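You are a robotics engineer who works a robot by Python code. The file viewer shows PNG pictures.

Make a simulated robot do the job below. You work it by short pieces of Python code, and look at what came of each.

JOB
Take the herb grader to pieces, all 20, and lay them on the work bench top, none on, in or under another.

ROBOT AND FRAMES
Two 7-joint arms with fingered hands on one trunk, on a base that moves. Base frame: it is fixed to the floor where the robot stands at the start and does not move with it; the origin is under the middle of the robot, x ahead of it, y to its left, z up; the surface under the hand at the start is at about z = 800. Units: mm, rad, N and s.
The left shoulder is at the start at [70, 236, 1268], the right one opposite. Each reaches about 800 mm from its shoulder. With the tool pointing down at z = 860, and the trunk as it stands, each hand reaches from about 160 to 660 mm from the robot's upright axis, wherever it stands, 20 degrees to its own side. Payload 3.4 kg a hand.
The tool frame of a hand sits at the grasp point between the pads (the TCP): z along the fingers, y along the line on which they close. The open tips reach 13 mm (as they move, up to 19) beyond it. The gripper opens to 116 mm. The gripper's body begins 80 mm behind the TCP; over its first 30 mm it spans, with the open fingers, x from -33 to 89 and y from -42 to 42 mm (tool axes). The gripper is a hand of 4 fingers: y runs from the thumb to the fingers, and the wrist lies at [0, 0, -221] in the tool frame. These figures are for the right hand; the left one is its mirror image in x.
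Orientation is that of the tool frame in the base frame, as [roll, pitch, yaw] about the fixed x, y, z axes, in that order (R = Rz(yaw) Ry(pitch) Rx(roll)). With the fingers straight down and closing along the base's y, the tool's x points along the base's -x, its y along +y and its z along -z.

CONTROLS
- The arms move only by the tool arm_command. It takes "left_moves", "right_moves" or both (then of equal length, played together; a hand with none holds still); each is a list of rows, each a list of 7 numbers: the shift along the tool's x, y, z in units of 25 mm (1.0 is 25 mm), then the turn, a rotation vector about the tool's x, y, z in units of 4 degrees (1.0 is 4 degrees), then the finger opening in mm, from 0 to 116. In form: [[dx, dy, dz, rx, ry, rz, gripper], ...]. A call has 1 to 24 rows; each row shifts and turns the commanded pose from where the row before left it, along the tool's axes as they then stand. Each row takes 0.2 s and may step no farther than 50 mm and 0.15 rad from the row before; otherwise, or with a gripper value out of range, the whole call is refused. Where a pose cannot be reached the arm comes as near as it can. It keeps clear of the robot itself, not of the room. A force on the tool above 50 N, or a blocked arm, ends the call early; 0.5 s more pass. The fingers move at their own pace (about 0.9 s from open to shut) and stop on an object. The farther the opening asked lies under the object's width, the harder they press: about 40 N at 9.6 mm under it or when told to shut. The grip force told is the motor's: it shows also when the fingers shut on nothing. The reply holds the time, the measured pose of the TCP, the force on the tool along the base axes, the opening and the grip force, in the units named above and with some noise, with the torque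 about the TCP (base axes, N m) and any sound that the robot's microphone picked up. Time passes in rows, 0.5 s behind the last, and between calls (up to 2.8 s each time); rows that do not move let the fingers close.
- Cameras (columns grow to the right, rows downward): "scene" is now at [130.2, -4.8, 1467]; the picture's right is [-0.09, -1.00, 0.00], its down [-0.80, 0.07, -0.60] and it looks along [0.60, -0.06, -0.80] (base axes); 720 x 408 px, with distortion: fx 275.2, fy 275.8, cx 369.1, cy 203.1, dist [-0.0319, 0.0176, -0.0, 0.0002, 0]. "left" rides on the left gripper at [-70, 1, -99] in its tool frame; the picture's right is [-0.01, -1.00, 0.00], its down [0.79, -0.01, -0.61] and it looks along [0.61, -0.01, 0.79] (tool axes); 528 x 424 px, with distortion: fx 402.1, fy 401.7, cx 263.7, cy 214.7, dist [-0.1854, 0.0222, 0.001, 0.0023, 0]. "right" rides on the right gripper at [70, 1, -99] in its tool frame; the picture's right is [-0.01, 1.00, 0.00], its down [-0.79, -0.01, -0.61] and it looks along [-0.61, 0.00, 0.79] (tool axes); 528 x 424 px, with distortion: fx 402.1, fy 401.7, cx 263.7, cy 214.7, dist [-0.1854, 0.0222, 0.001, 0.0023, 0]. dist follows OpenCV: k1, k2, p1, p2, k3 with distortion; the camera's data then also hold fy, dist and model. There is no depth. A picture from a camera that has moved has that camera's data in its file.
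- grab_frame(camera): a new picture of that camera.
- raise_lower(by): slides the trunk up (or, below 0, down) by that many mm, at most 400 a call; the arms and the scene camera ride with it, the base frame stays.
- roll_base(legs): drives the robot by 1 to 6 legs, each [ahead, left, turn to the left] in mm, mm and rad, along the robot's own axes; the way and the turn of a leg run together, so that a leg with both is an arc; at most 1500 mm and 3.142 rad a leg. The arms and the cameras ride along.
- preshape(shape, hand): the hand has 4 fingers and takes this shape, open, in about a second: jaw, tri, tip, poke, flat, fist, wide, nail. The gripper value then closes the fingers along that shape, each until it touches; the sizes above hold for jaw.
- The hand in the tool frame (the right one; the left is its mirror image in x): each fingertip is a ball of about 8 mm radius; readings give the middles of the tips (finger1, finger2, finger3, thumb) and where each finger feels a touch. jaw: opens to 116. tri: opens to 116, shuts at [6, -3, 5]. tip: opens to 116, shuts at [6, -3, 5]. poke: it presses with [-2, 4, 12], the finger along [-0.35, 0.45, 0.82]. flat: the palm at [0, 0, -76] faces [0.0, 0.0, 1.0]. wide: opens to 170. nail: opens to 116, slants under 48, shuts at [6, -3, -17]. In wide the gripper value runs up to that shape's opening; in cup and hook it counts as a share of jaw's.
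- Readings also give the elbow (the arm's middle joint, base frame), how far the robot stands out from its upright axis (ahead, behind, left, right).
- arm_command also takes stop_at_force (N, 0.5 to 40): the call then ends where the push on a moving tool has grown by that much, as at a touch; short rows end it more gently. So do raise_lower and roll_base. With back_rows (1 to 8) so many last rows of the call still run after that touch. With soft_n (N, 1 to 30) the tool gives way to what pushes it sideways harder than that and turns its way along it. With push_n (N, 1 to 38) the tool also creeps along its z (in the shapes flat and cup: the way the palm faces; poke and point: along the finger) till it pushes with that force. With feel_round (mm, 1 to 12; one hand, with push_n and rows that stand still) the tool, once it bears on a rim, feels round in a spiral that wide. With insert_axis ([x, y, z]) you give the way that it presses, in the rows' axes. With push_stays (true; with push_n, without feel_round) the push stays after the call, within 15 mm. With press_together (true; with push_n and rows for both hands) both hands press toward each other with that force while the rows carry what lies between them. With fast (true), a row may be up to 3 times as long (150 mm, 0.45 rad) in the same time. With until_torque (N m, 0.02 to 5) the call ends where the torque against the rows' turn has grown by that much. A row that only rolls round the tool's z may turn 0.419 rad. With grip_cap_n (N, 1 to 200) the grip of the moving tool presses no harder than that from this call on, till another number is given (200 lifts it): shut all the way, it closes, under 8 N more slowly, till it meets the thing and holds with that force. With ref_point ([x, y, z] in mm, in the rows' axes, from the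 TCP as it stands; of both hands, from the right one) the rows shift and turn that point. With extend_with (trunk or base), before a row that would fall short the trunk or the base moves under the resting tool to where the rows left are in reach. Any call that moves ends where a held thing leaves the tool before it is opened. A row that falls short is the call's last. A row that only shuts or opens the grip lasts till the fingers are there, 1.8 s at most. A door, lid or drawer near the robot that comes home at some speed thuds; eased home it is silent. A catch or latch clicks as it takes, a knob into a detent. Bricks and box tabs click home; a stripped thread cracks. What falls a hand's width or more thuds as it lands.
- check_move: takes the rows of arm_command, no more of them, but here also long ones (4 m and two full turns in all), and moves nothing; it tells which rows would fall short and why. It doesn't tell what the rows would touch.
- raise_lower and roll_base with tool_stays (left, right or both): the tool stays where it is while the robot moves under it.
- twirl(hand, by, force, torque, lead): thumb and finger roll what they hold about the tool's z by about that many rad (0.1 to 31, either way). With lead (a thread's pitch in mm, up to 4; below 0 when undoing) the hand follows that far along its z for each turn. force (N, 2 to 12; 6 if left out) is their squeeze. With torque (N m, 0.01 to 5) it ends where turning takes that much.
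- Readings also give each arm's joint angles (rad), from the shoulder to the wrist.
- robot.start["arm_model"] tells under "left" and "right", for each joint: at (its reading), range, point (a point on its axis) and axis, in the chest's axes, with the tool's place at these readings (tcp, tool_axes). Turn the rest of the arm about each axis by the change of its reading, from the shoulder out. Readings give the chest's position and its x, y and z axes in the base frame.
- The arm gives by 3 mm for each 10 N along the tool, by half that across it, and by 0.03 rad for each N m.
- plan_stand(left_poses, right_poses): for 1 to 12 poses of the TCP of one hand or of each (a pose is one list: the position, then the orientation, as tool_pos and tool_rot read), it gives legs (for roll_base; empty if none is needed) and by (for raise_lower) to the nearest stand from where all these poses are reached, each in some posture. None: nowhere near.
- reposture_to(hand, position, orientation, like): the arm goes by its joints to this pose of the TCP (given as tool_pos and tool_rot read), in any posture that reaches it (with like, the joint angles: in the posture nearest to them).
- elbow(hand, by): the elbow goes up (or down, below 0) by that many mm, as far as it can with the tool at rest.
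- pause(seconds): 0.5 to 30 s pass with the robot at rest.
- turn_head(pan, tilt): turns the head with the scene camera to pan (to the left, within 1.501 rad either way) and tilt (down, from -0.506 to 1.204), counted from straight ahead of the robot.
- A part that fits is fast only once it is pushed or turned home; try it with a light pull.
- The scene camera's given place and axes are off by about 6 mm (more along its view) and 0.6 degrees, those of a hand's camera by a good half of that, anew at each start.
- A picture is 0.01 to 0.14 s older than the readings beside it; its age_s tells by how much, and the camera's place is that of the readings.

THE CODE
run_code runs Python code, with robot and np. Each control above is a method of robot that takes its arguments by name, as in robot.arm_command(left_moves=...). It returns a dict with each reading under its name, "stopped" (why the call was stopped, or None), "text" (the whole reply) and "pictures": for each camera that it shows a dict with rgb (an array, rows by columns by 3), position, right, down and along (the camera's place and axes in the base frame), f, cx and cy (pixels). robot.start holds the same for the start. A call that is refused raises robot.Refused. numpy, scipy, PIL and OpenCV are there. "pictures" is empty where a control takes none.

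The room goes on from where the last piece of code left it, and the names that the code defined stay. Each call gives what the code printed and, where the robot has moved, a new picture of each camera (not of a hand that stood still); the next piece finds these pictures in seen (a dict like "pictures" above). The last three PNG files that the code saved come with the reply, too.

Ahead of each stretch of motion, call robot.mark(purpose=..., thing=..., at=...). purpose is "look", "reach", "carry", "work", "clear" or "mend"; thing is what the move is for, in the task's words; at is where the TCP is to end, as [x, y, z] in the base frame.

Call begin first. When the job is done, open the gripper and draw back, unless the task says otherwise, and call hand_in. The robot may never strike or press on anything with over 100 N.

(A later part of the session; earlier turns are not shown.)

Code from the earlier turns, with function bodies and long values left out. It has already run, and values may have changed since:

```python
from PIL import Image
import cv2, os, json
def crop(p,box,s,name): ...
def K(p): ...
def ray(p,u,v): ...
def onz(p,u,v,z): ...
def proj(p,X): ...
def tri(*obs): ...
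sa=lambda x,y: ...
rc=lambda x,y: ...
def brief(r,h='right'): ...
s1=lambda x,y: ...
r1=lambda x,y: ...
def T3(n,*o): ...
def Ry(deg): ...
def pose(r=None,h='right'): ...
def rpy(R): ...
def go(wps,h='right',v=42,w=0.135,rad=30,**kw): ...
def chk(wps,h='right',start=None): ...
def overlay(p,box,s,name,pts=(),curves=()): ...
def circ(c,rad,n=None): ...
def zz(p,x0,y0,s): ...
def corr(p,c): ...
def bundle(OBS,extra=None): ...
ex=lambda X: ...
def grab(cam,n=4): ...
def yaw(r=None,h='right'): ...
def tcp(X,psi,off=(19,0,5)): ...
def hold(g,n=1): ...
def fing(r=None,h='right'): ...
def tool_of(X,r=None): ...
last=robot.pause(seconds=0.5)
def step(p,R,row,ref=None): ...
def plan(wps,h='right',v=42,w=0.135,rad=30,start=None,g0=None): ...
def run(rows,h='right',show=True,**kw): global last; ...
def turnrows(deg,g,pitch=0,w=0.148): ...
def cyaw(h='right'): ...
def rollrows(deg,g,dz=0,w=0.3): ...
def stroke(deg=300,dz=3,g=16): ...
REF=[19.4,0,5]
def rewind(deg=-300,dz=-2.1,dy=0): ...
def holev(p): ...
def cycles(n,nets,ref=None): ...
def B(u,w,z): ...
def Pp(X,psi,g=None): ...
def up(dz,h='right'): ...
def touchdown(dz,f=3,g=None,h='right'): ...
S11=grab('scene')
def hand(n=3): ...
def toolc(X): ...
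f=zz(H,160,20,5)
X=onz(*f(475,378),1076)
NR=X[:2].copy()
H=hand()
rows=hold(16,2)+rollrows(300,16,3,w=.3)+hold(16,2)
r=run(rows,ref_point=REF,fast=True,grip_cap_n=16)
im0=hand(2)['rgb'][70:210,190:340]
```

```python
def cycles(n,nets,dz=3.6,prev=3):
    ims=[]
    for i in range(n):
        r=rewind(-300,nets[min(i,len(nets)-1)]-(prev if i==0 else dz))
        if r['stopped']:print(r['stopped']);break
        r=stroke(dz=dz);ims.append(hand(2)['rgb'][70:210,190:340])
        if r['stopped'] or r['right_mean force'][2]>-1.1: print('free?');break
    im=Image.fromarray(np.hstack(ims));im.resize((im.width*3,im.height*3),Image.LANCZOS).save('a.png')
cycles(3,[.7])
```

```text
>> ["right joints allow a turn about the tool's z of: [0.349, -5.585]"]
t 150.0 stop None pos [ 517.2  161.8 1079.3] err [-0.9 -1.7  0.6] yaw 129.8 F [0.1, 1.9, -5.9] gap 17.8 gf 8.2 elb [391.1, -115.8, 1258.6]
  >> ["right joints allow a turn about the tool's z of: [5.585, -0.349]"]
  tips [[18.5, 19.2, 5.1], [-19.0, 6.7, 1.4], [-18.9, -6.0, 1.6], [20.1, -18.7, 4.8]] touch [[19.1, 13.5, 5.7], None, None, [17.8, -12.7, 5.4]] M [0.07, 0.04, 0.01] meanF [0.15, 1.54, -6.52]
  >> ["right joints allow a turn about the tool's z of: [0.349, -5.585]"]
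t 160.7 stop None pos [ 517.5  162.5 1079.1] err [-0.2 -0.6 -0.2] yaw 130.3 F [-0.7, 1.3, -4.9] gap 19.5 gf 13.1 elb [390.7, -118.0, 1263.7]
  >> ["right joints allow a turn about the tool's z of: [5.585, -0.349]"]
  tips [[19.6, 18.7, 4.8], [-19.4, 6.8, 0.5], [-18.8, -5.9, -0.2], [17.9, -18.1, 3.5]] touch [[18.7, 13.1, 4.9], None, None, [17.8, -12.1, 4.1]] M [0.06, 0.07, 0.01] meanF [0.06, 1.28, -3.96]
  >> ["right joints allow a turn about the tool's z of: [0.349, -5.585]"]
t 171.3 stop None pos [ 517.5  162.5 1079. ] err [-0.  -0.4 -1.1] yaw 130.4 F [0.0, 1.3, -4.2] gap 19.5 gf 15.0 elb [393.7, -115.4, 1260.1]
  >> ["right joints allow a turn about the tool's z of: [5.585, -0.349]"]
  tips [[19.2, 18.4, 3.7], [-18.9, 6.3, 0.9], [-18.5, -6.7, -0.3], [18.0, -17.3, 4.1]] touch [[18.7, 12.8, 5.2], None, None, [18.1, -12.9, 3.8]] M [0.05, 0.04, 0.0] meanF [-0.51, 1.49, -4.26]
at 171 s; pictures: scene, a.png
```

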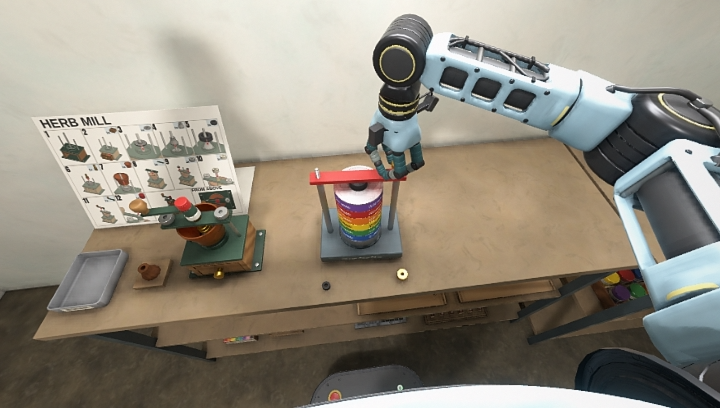

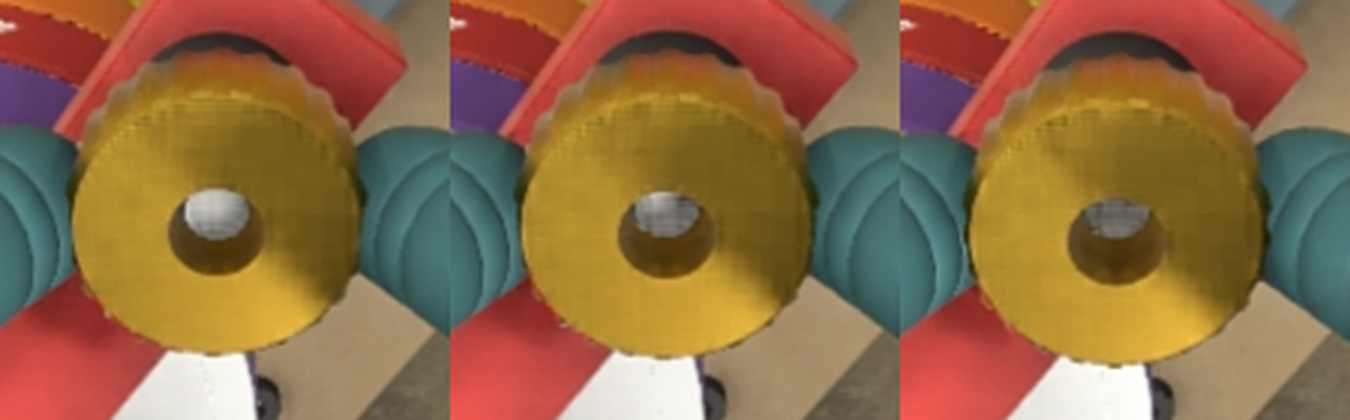

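```python
cycles(2,[1.6,.9],prev=3.6)
```

```text
>> ["right joints allow a turn about the tool's z of: [0.349, -5.585]"]
t 182.2 stop None pos [ 516.8  161.7 1081.6] err [-0.7 -1.1 -0.3] yaw 130.0 F [0.0, -0.1, -1.0] gap 21.3 gf 16.5 elb [393.5, -115.5, 1261.1]
  >> ["right joints allow a turn about the tool's z of: [5.585, -0.349]"]
  tips [[18.4, 18.1, 3.8], [-18.9, 6.1, -0.7], [-19.1, -4.7, 0.2], [17.4, -18.8, 3.5]] touch [[19.3, 12.7, 4.5], None, None, [17.8, -13.7, 4.2]] M [0.01, -0.01, 0.02] meanF [0.04, 0.34, -0.35]
free?
at 182 s; pictures: scene, right, a.png
```

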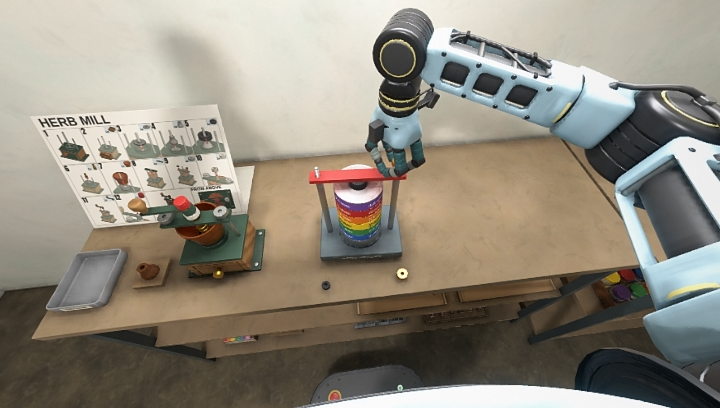

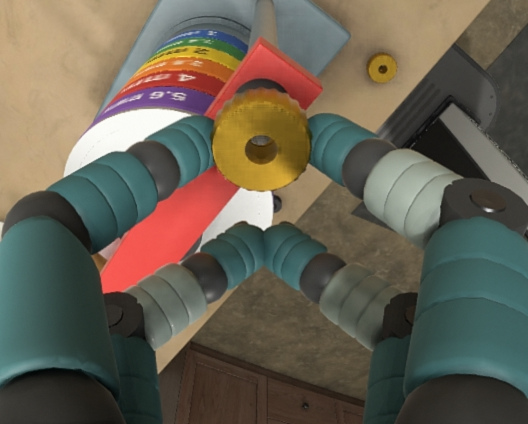

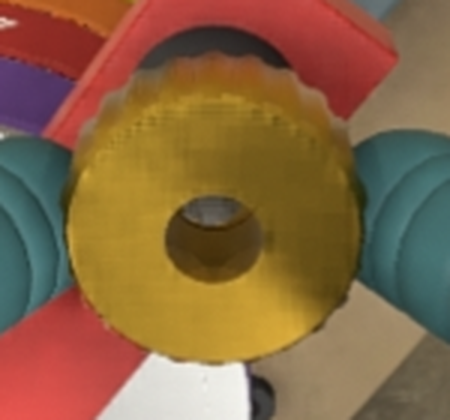

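```python
robot.mark(purpose='carry',thing='right nut',at=tcp(B(-168,48,807),97).tolist())
r=go([(up(12),None,16)],v=5,stop_at_force=5)
if not r['stopped'] and r['right_wrist_force'][2]>-2:
    r=go([(up(16),None,16),Pp(B(-168,48,1090),105),Pp(B(-168,48,960),97),Pp(B(-168,48,816),97)],rad=50)
    if not r['stopped']:
        r=touchdown(16,2);fing()
        if r['stopped']:
            robot.mark(purpose='clear',thing='right nut',at=up(60).tolist())
            r=run(hold(42,2),show=False)
            NR=np.array([529.7,147.6])
            robot.mark(purpose='reach',thing='right spacer',at=tcp((*NR,1061),15).tolist())
            r=go([(up(70),None,42),Pp(B(-160,40,1080),70,40),Pp((505,140,1112),25,36),Pp((*NR,1095),15,34)],rad=50)
            H=hand();overlay(H,(160,20,370,220),5,'a.png',[],[circ((*NR,1061.3),10),circ((*NR,1051.3),10),circ((*NR,1074),3)])
```

```text
t 183.3 stop None pos [ 517.8  161.9 1095.1] err [ 0.4 -0.7  1.2] yaw 130.0 F [0.0, 0.1, -0.3] gap 21.3 gf 15.8 elb [393.4, -115.7, 1266.0]
  >> ["right joints allow a turn about the tool's z of: [5.585, -0.349]"]
t 186.2 stop None pos [398.7 190.8 822.2] err [ 0.3 -0.9  1.2] yaw 97.1 F [0.5, -0.7, -0.4] gap 21.0 gf 16.1 elb [366.3, -97.2, 1147.5]
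  >> ["right joints allow a turn about the tool's z of: [5.585, -1.396]"]
  CMD reset; diff [ 0.4 -0.4  8.1]
t 187.6 stop stopped in row 4 (right hand): the force on the tool changed by as much as was asked; the commanded pose now lies on the row's line, as far along as the tool got pos [398.9 191.1 813.3] err [ 0.4 -0.4  8.1] yaw 97.1 F [0.2, 0.0, 0.6] gap 21.0 gf 15.6 elb [362.8, -92.7, 1141.6]
  >> ["right joints allow a turn about the tool's z of: [5.585, -1.396]", "stopped in row 4 (right hand): the force on the tool changed by as much as was asked; the commanded pose now lies on the row's line, as far along as the tool got"]
  tips [[18.4, 18.1, 3.8], [-18.9, 6.1, -0.7], [-19.1, -4.7, 0.2], [17.4, -18.8, 3.5]] touch [[19.0, 13.7, 4.1], None, None, [18.3, -13.1, 3.8]] M [0.0, -0.01, 0.01] meanF None
  >> ["right joints allow a turn about the tool's z of: [5.585, -1.396]"]
t 193.2 stop None pos [ 545.5  151.8 1100.9] err [-2.6 -0.7  0.9] yaw 15.4 F [-0.2, -0.5, 0.0] gap 34.5 gf 0.1 elb [396.5, -110.7, 1257.6]
  >> ["right joints allow a turn about the tool's z of: [3.665, -2.269]"]
at 193 s; pictures: scene, right, a.png
```

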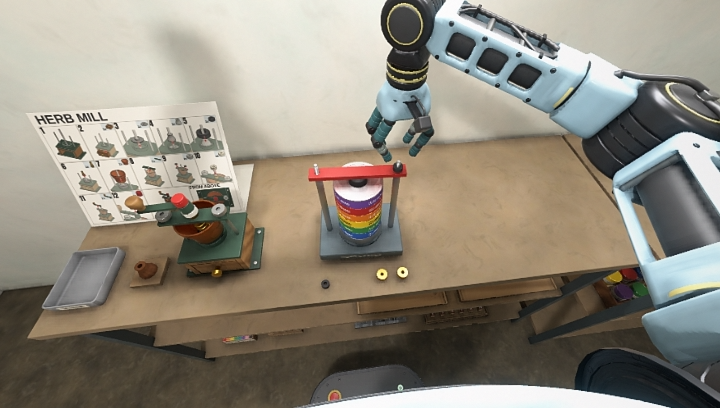

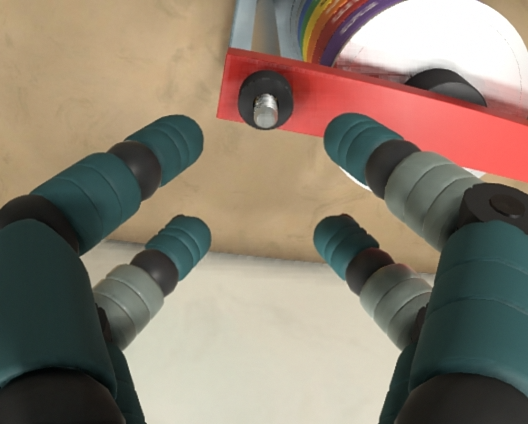

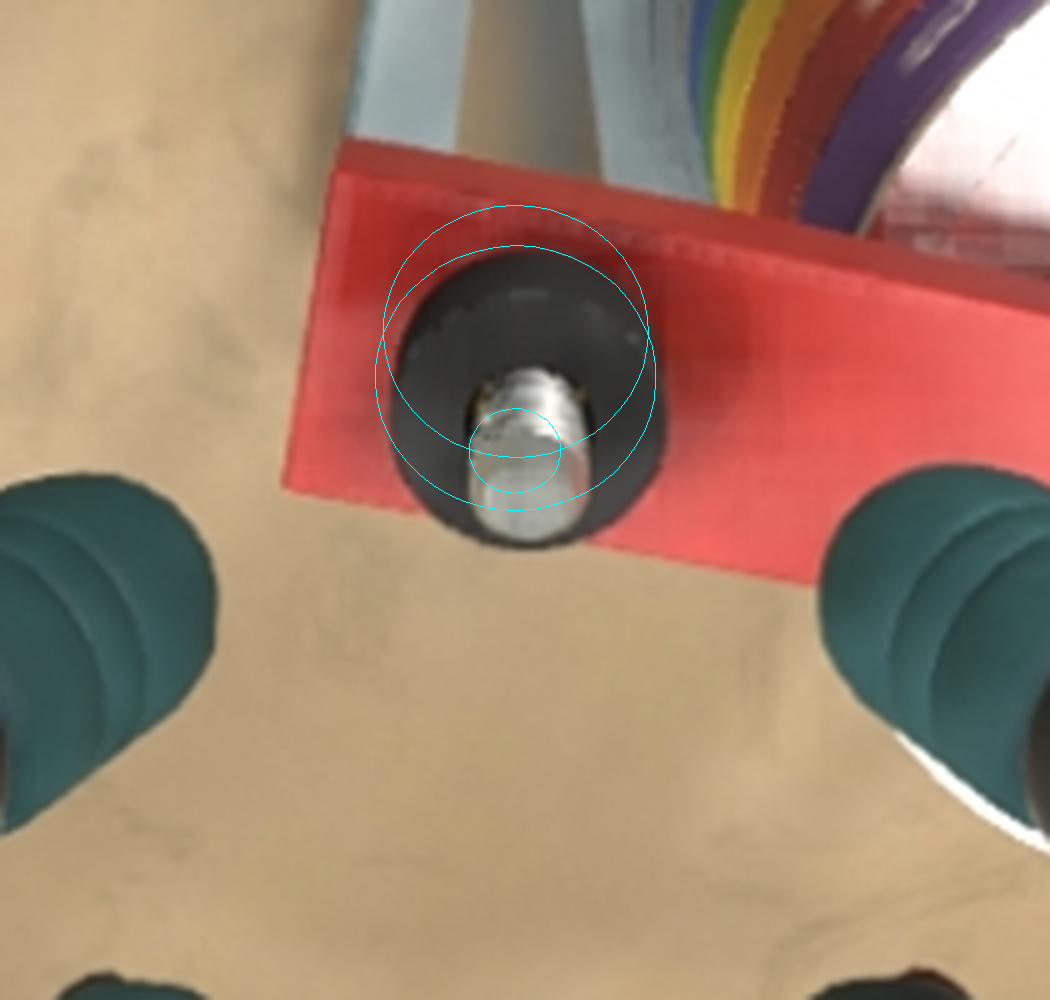

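```python
f=zz(H,160,20,5);X=onz(*f(528,422),1061.3);print(X);NR=X[:2].copy()
r=go([Pp((*NR,1065),15,32)],v=16)
r=touchdown(8,2)
r=run(hold(10,4),grip_cap_n=9);fing()
crop(hand(),(160,60,370,260),4,'a.png')
t=r['right_touch']
if t[0] and t[3]:
    robot.mark(purpose='carry',thing='right spacer',at=tcp(B(-250,48,808),-83).tolist())
    r=go([(up(24),None,10)],v=7);fing()
    crop(hand(),(160,30,370,230),4,'b.png')
```

```text
[ 532.4  149.2 1061.3]
t 194.5 stop None pos [ 548.9  152.9 1069.8] err [-1.9 -1.2 -0.2] yaw 14.8 F [0.8, 0.8, 0.4] gap 33.6 gf 0.0 elb [393.4, -109.7, 1247.1]
  >> ["right joints allow a turn about the tool's z of: [3.665, -2.269]"]
  CMD reset; diff [-1.6  0.7  5.5]
t 195.5 stop stopped in row 2 (right hand): the force on the tool changed by as much as was asked; the commanded pose now lies on the row's line, as far along as the tool got pos [ 548.9  154.6 1067.5] err [-1.6  0.7  5.5] yaw 14.8 F [0.4, -0.2, 0.2] gap 33.5 gf 0.1 elb [392.9, -107.0, 1247.7]
  >> ["right joints allow a turn about the tool's z of: [3.665, -2.269]", "stopped in row 2 (right hand): the force on the tool changed by as much as was asked; the commanded pose now lies on the row's line, as far along as the tool got"]
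t 197.1 stop None pos [ 548.7  154.8 1067.6] err [-0.2  0.2  0.1] yaw 14.8 F [-0.7, -0.4, 0.1] gap 16.6 gf 8.9 elb [392.9, -107.0, 1247.7]
  >> ["right joints allow a turn about the tool's z of: [3.665, -2.269]"]
  tips [[18.7, 13.7, 4.2], [-19.0, 5.3, 1.2], [-18.5, -7.1, 1.6], [18.3, -16.2, 4.1]] touch [[18.3, 8.2, 4.3], None, None, [18.8, -10.9, 3.9]] M [0.02, -0.02, 0.01] meanF [0.16, 0.01, 0.18]
t 198.5 stop None pos [ 548.7  153.7 1090.8] err [-0.2 -0.9 -0.7] yaw 14.8 F [-1.2, 0.0, 0.6] gap 16.5 gf 9.5 elb [397.3, -109.0, 1253.7]
  >> ["right joints allow a turn about the tool's z of: [3.665, -2.269]"]
  tips [[18.7, 13.7, 4.2], [-19.0, 5.3, 1.2], [-18.5, -7.1, 1.6], [18.3, -16.2, 4.1]] touch [[18.3, 7.5, 4.1], None, None, [19.8, -10.6, 3.5]] M [0.04, -0.03, 0.01] meanF None
at 199 s; pictures: scene, right, a.png, b.png
```

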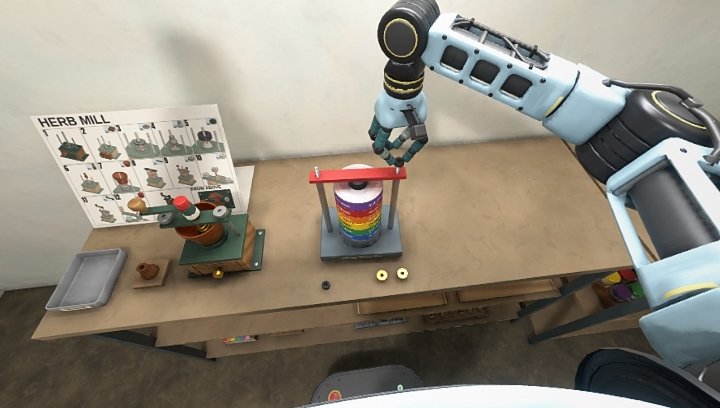

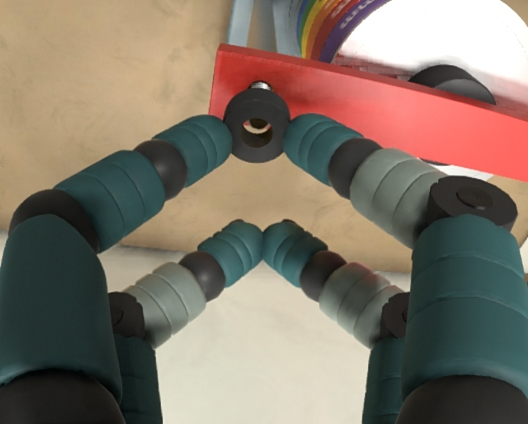

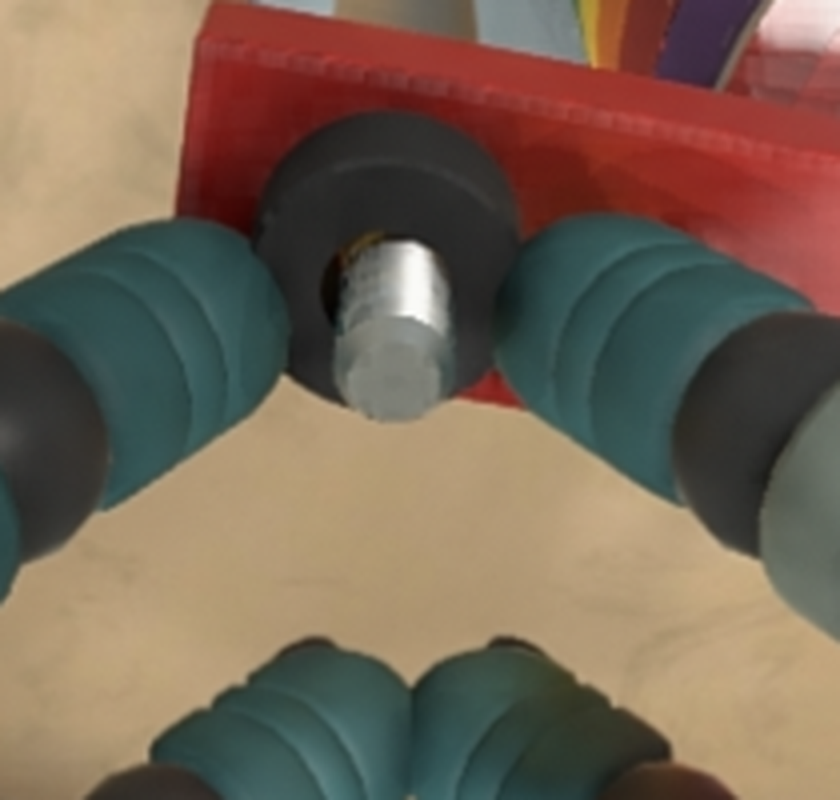

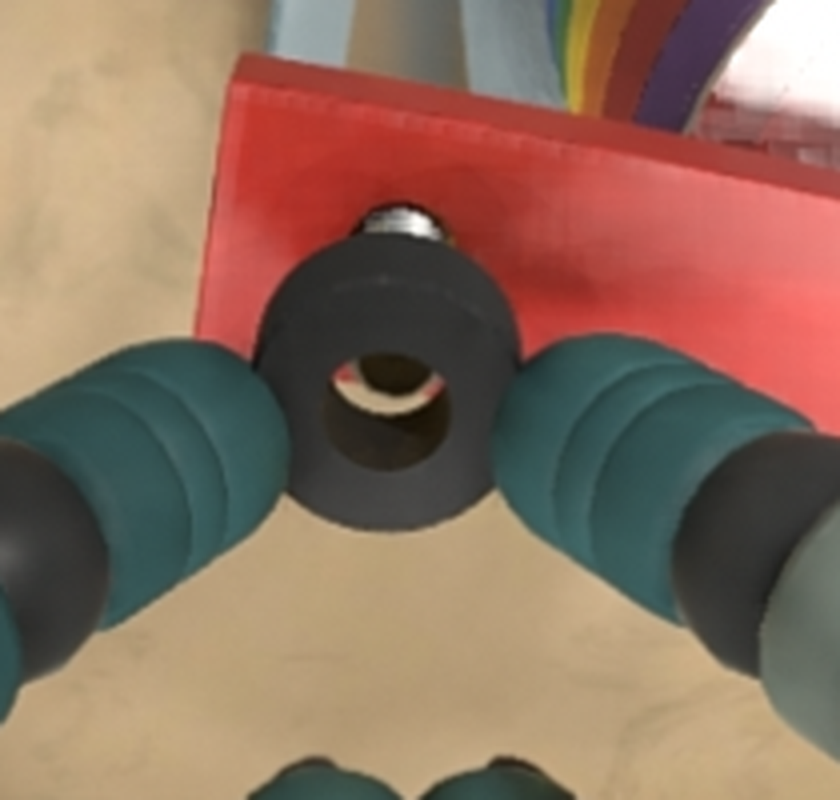

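```python
r=go([(up(14),None,10),Pp(B(-230,48,1095),-45),Pp(B(-255,48,960),-83),Pp(B(-255,48,816),-83)],rad=50)
if not r['stopped']:
    r=touchdown(16,2);fing()
    if r['stopped']:
        robot.mark(purpose='clear',thing='right spacer',at=up(60).tolist())
        r=run(hold(34,2),show=False)
        C=np.array([525.,227.3])
        robot.mark(purpose='reach',thing='clamp bar',at=[*C,1053])
        r=go([(up(70),None,38),(B(-230,45,1085),-85,46),((500,226,1125),-86.6,54),((*C,1105),-86.6,56)],rad=50)
        H=hand();overlay(H,(100,0,428,330),3.2,'a.png',[],[circ((*C,1043),19),circ((*C,1023),53),circ((529.8,147.3,1074),3),circ((520.2,307.3,1074),3)])
```

```text
CMD reset; diff [ 18.9 -21.3 255.5]
t 201.1 stop stopped in row 11 (right hand): the held thing left the tool; the commanded pose is now the measured one pos [ 410.7  218.9 1076.5] err [ 18.9 -21.3 255.5] yaw -49.4 F [0.0, -1.0, -0.2] gap 9.7 gf 8.4 elb [400.8, -83.1, 1255.7]
  >> ["right joints allow a turn about the tool's z of: [2.094, -3.84]", 'heard: thud, thud', 'stopped in row 11 (right hand): the held thing left the tool; the commanded pose is now the measured one']
at 201 s; pictures: scene, right
```

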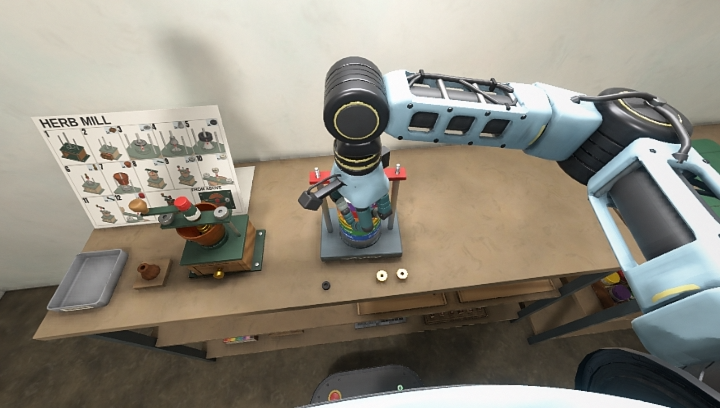

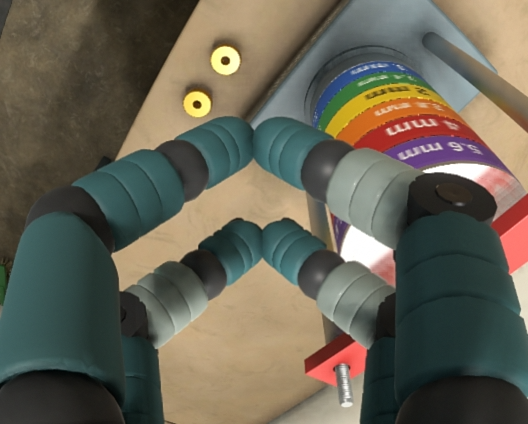

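```python
S=grab('scene',6);H=hand(6);Lc=grab('left',4)
crop(S,(200,130,560,408),3.6,'a.png');crop(H,(0,0,528,424),2.4,'b.png');crop(Lc,(0,0,528,424),2,'c.png')
```

```text
at 203 s; pictures: a.png, b.png, c.png
```

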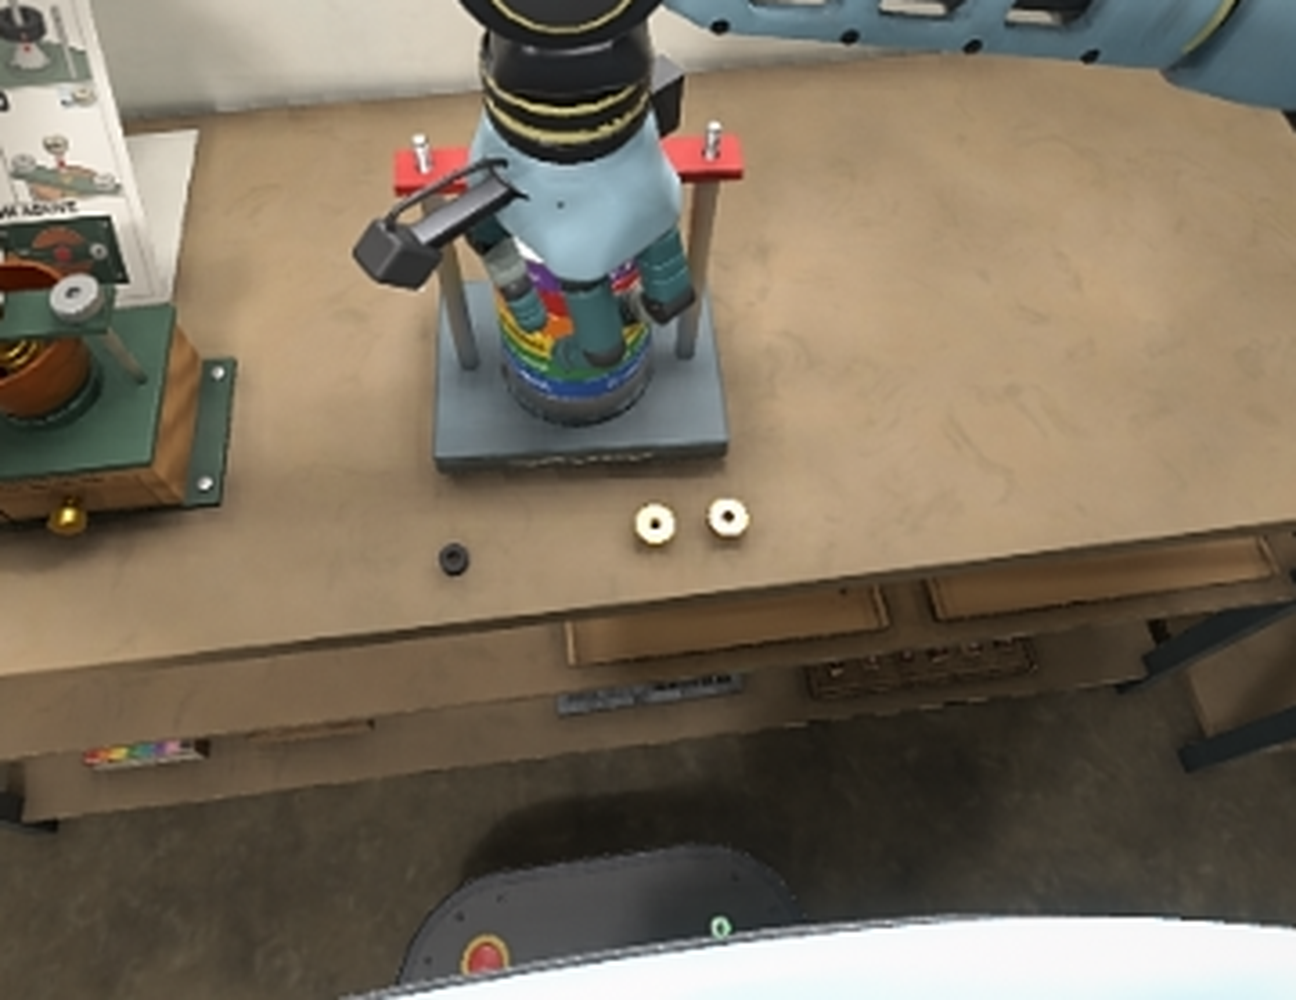

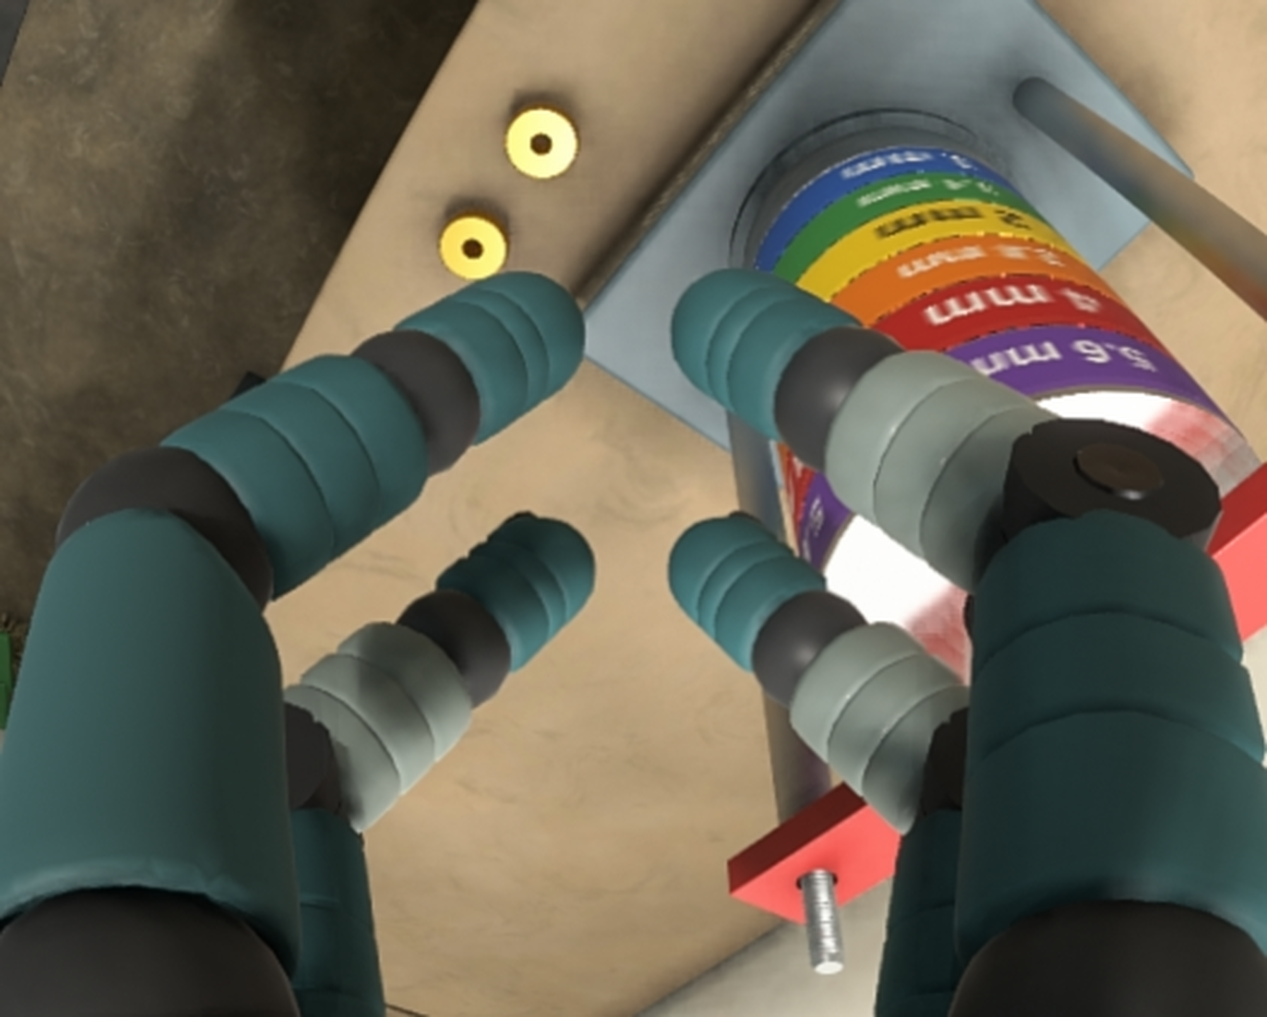

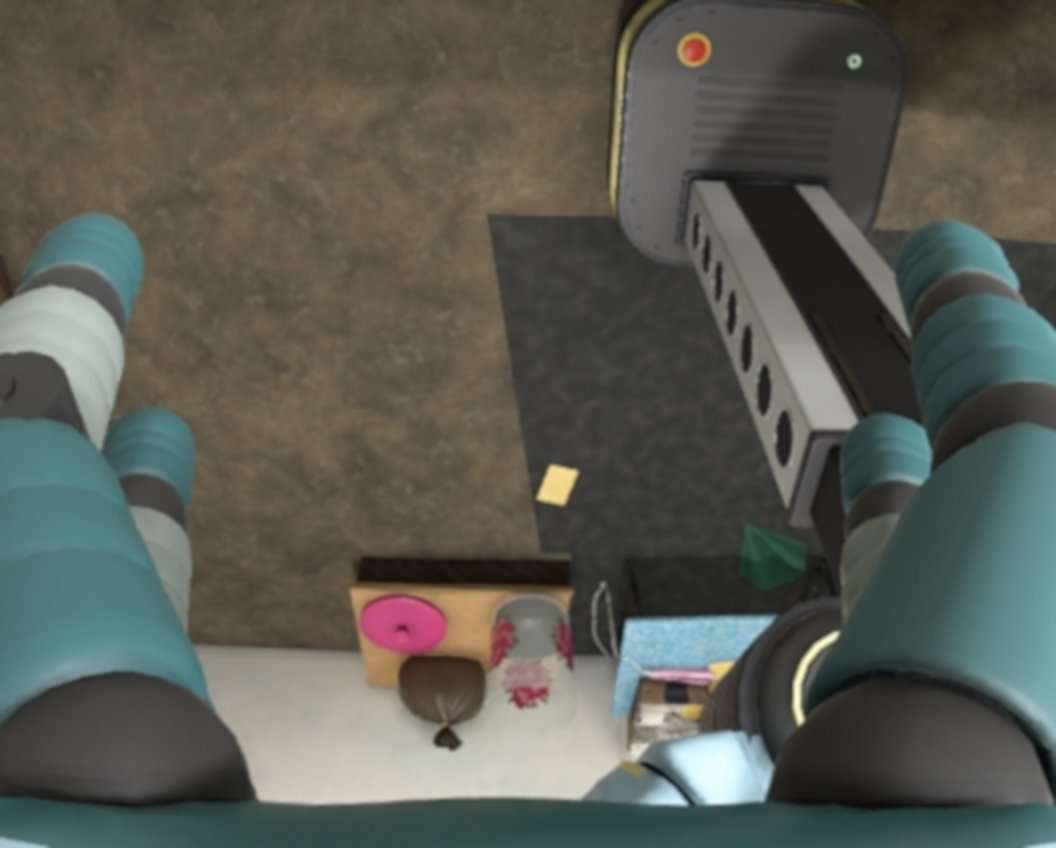

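```python
def ortho(p,x0,x1,y0,y1,z,res):
    xs=np.arange(x1,x0,-res);ys=np.arange(y1,y0,-res);Xg,Yg=np.meshgrid(xs,ys,indexing='ij')
    uv=proj(p,np.c_[Xg.ravel(),Yg.ravel(),np.full(Xg.size,z)]).reshape(*Xg.shape,2).astype(np.float32)
    return cv2.remap(p['rgb'],uv[...,0],uv[...,1],cv2.INTER_CUBIC)
def boost(a,g=0.6,k=1.6): return np.clip(255*(a/255.*k)**g,0,255).astype(np.uint8)
def diffim(a,b,box):
    A=a[box[1]:box[3],box[0]:box[2]].astype(np.float32);Bb=b[box[1]:box[3],box[0]:box[2]].astype(np.float32)
    ga,gb=[np.log(x.mean(2)+8) for x in (A,Bb)];W=np.eye(2,3,dtype=np.float32)
    _,W=cv2.findTransformECC(gb,ga,W,cv2.MOTION_AFFINE,(3,100,1e-6))
    ga=cv2.warpAffine(ga,W,gb.shape[::-1],flags=cv2.INTER_LINEAR+cv2.WARP_INVERSE_MAP,borderMode=cv2.BORDER_REPLICATE)
    d=gb-ga;d=cv2.GaussianBlur(d,(0,0),.8)-cv2.GaussianBlur(d,(0,0),8);return np.clip(128+d*500,0,255).astype(np.uint8)
box=(0,280,720,408)
d=diffim(S11['rgb'],S['rgb'],box)
im=np.vstack([boost(S11['rgb'][280:]),boost(S['rgb'][280:]),np.dstack([d]*3)]);Image.fromarray(im).resize((1800,960),Image.LANCZOS).save('a.png')
d=diffim(robot.start['pictures']['left']['rgb'],Lc['rgb'],(300,0,460,140))
Image.fromarray(boost(Lc['rgb'][:260])).resize((1584,780),Image.LANCZOS).save('b.png')
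Image.fromarray(boost(H['rgb'][:240,:220])).resize((880,960),Image.LANCZOS).save('c.png')
```

```text
at 203 s; pictures: a.png, b.png, c.png
```

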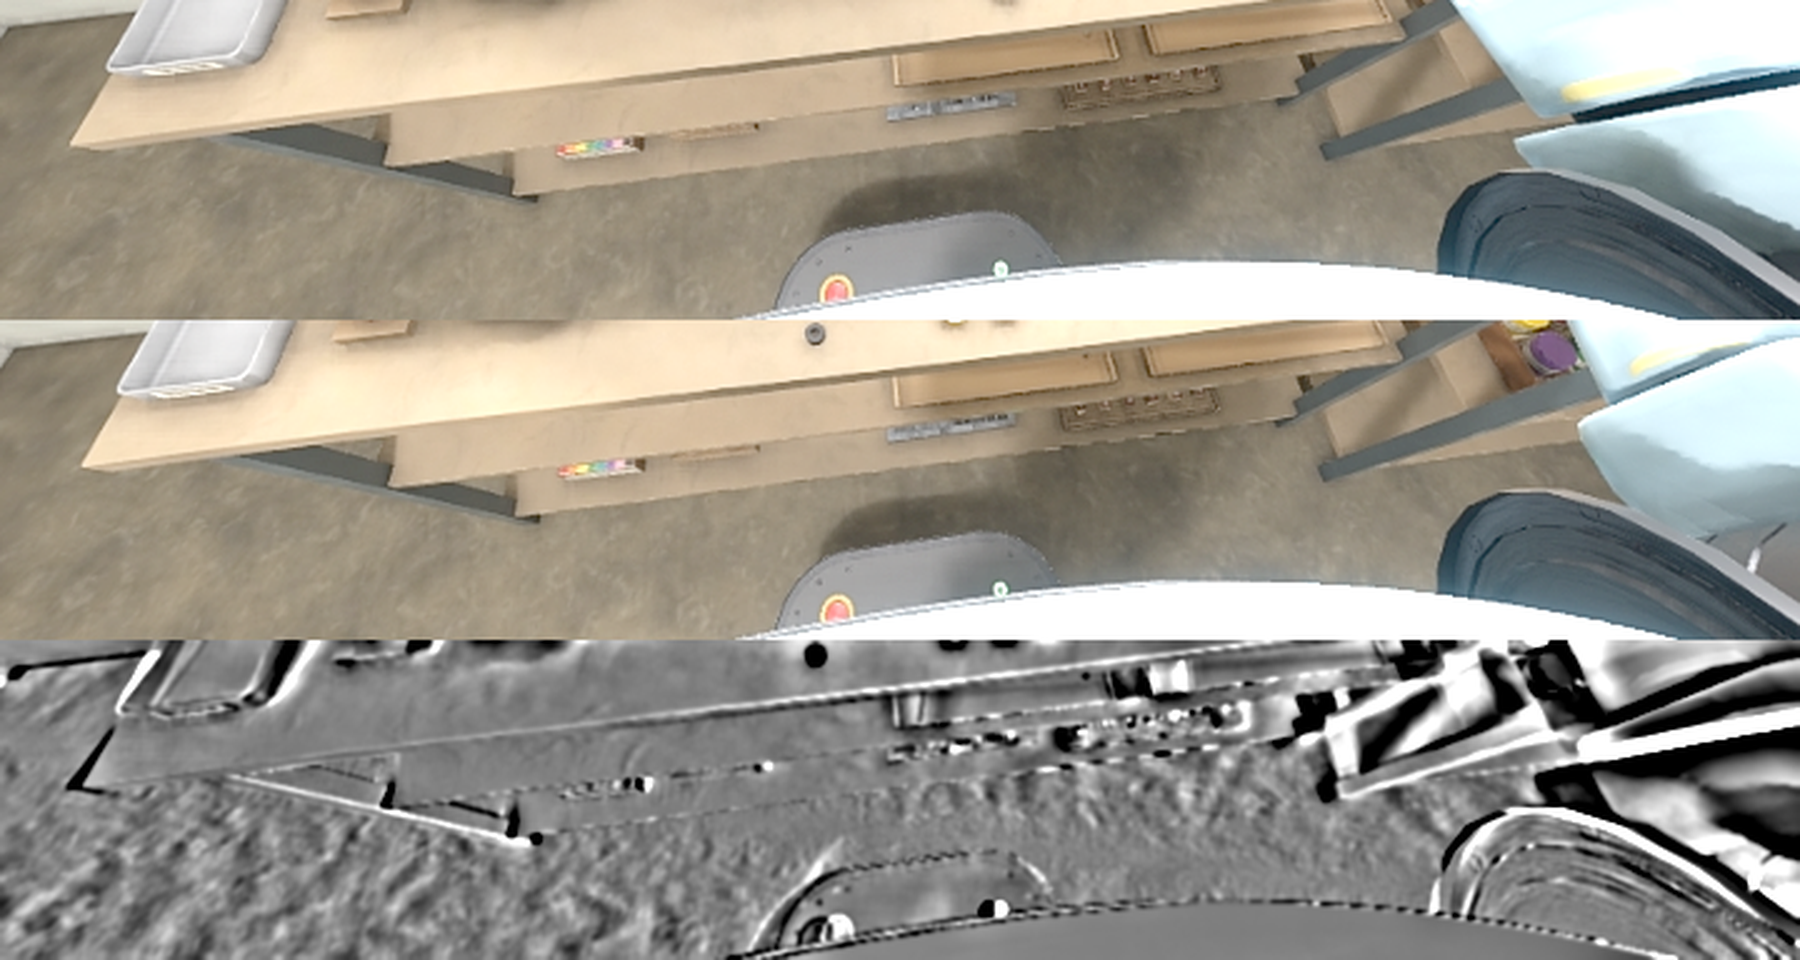

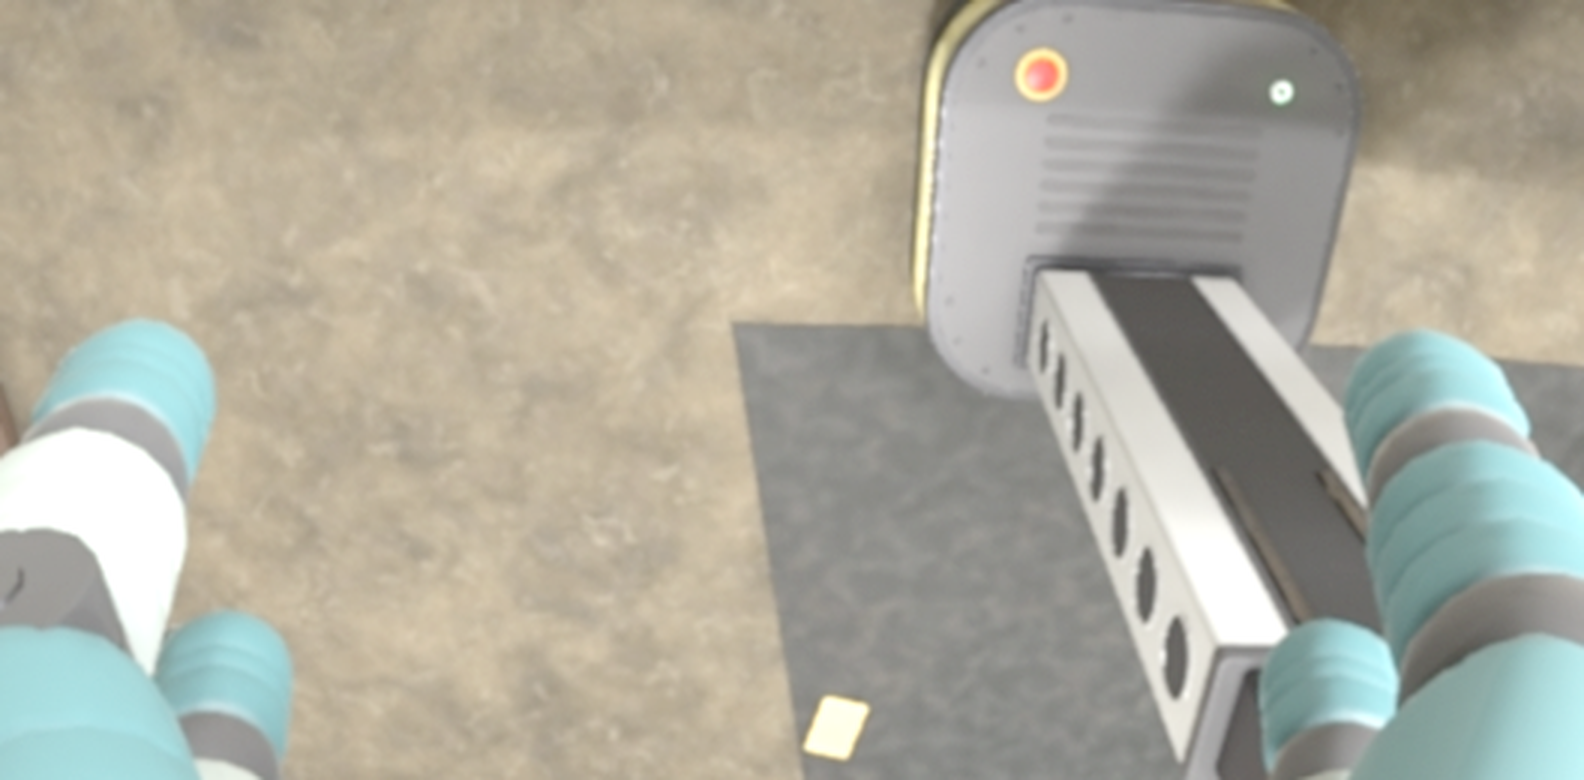

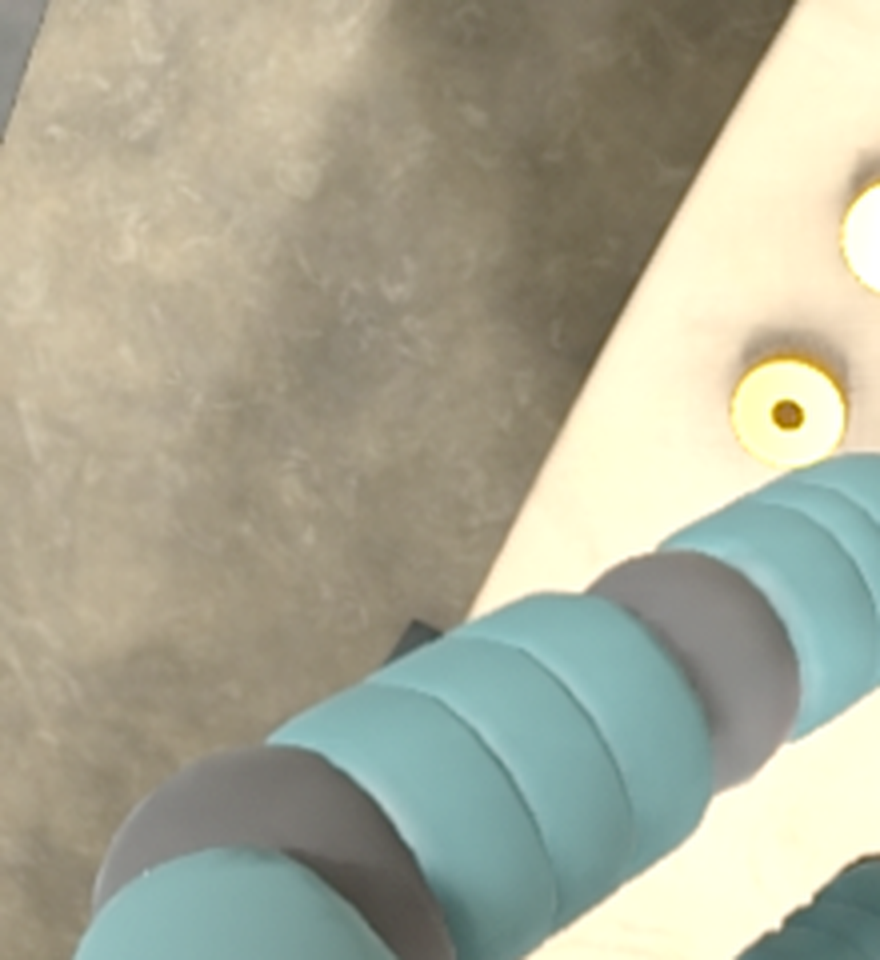

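```python
print(seen.keys(),[ (k,v['age_s']) for k,v in seen.items()], last['pictures'].keys())
def dd(a,b):
    d=np.log(a.mean(2)+8.)-np.log(b.mean(2)+8.);d=cv2.GaussianBlur(d,(0,0),.9)-cv2.GaussianBlur(d,(0,0),10);return np.clip(128+d*500,0,255).astype(np.uint8)
p1=last['pictures'].get('scene',seen['scene'])
Image.fromarray(dd(p1['rgb'],S['rgb'])).resize((1440,816)).save('a.png')
Image.fromarray(boost(S['rgb'],.8,1.3)).resize((1800,1020),Image.LANCZOS).save('b.png')
print(last['text'])
```

```text
dict_keys(['scene', 'right', 'left']) [('scene', 0.029), ('right', 0.054), ('left', 0.037)] dict_keys([])
clock: 201.1
left_tool_pos: [281.6, 592.1, 1346.3]
left_tool_rot: [-3.139, -0.002, -3.014]
left_wrist_force: [-0.2, 0.3, -0.5]
left_moment: [0.02, -0.02, -0.02]
left_finger_gap: 115.7
left_grip_force: 0.0
left_shape: jaw
left_fingertips: [[-19.0, 66.4, 4.9], [18.7, 66.2, 4.7], [18.6, -65.2, 5.7], [-19.3, -65.7, 4.7]]
left_joint angles: [0.356, 2.182, 0.271, 1.836, -0.775, 1.96, -1.166]
left_elbow: [11.7, 646.1, 1434.2]
right_tool_pos: [410.7, 218.9, 1076.5]
right_tool_rot: [-3.138, 0.001, 2.28]
right_wrist_force: [0.0, -1.0, -0.2]
right_moment: [0.0, -0.02, 0.0]
right_finger_gap: 9.7
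right_grip_force: 8.4
right_shape: tip
right_fingertips: [[19.2, 5.4, 1.1], [-20.0, 5.5, 2.5], [-19.1, -6.7, 2.4], [17.6, -9.0, 2.2]]
right_joint angles: [1.489, 0.403, -1.408, 1.923, 1.545, -1.721, 0.927]
right_elbow: [400.8, -83.1, 1255.7]
right joints allow a turn about the tool's z of: [2.094, -3.84]
trunk travel left (down, up): [-779.0, 161.0]
robot x, y, heading: [30.4, 189.9, 0.127]
stands out: [438.0, 263.0, 532.0, 375.0]
chest position: [32.8, 191.5, 1273.1]
chest axes: [[0.9919, 0.1267, -0.002], [-0.1267, 0.9919, -0.001], [0.0018, 0.0012, 1.0]]
head pan, tilt: [-0.12, 0.951]
heard: thud, thud
stopped in row 11 (right hand): the held thing left the tool; the commanded pose is now the measured one
at 203 s; pictures: a.png, b.png
```

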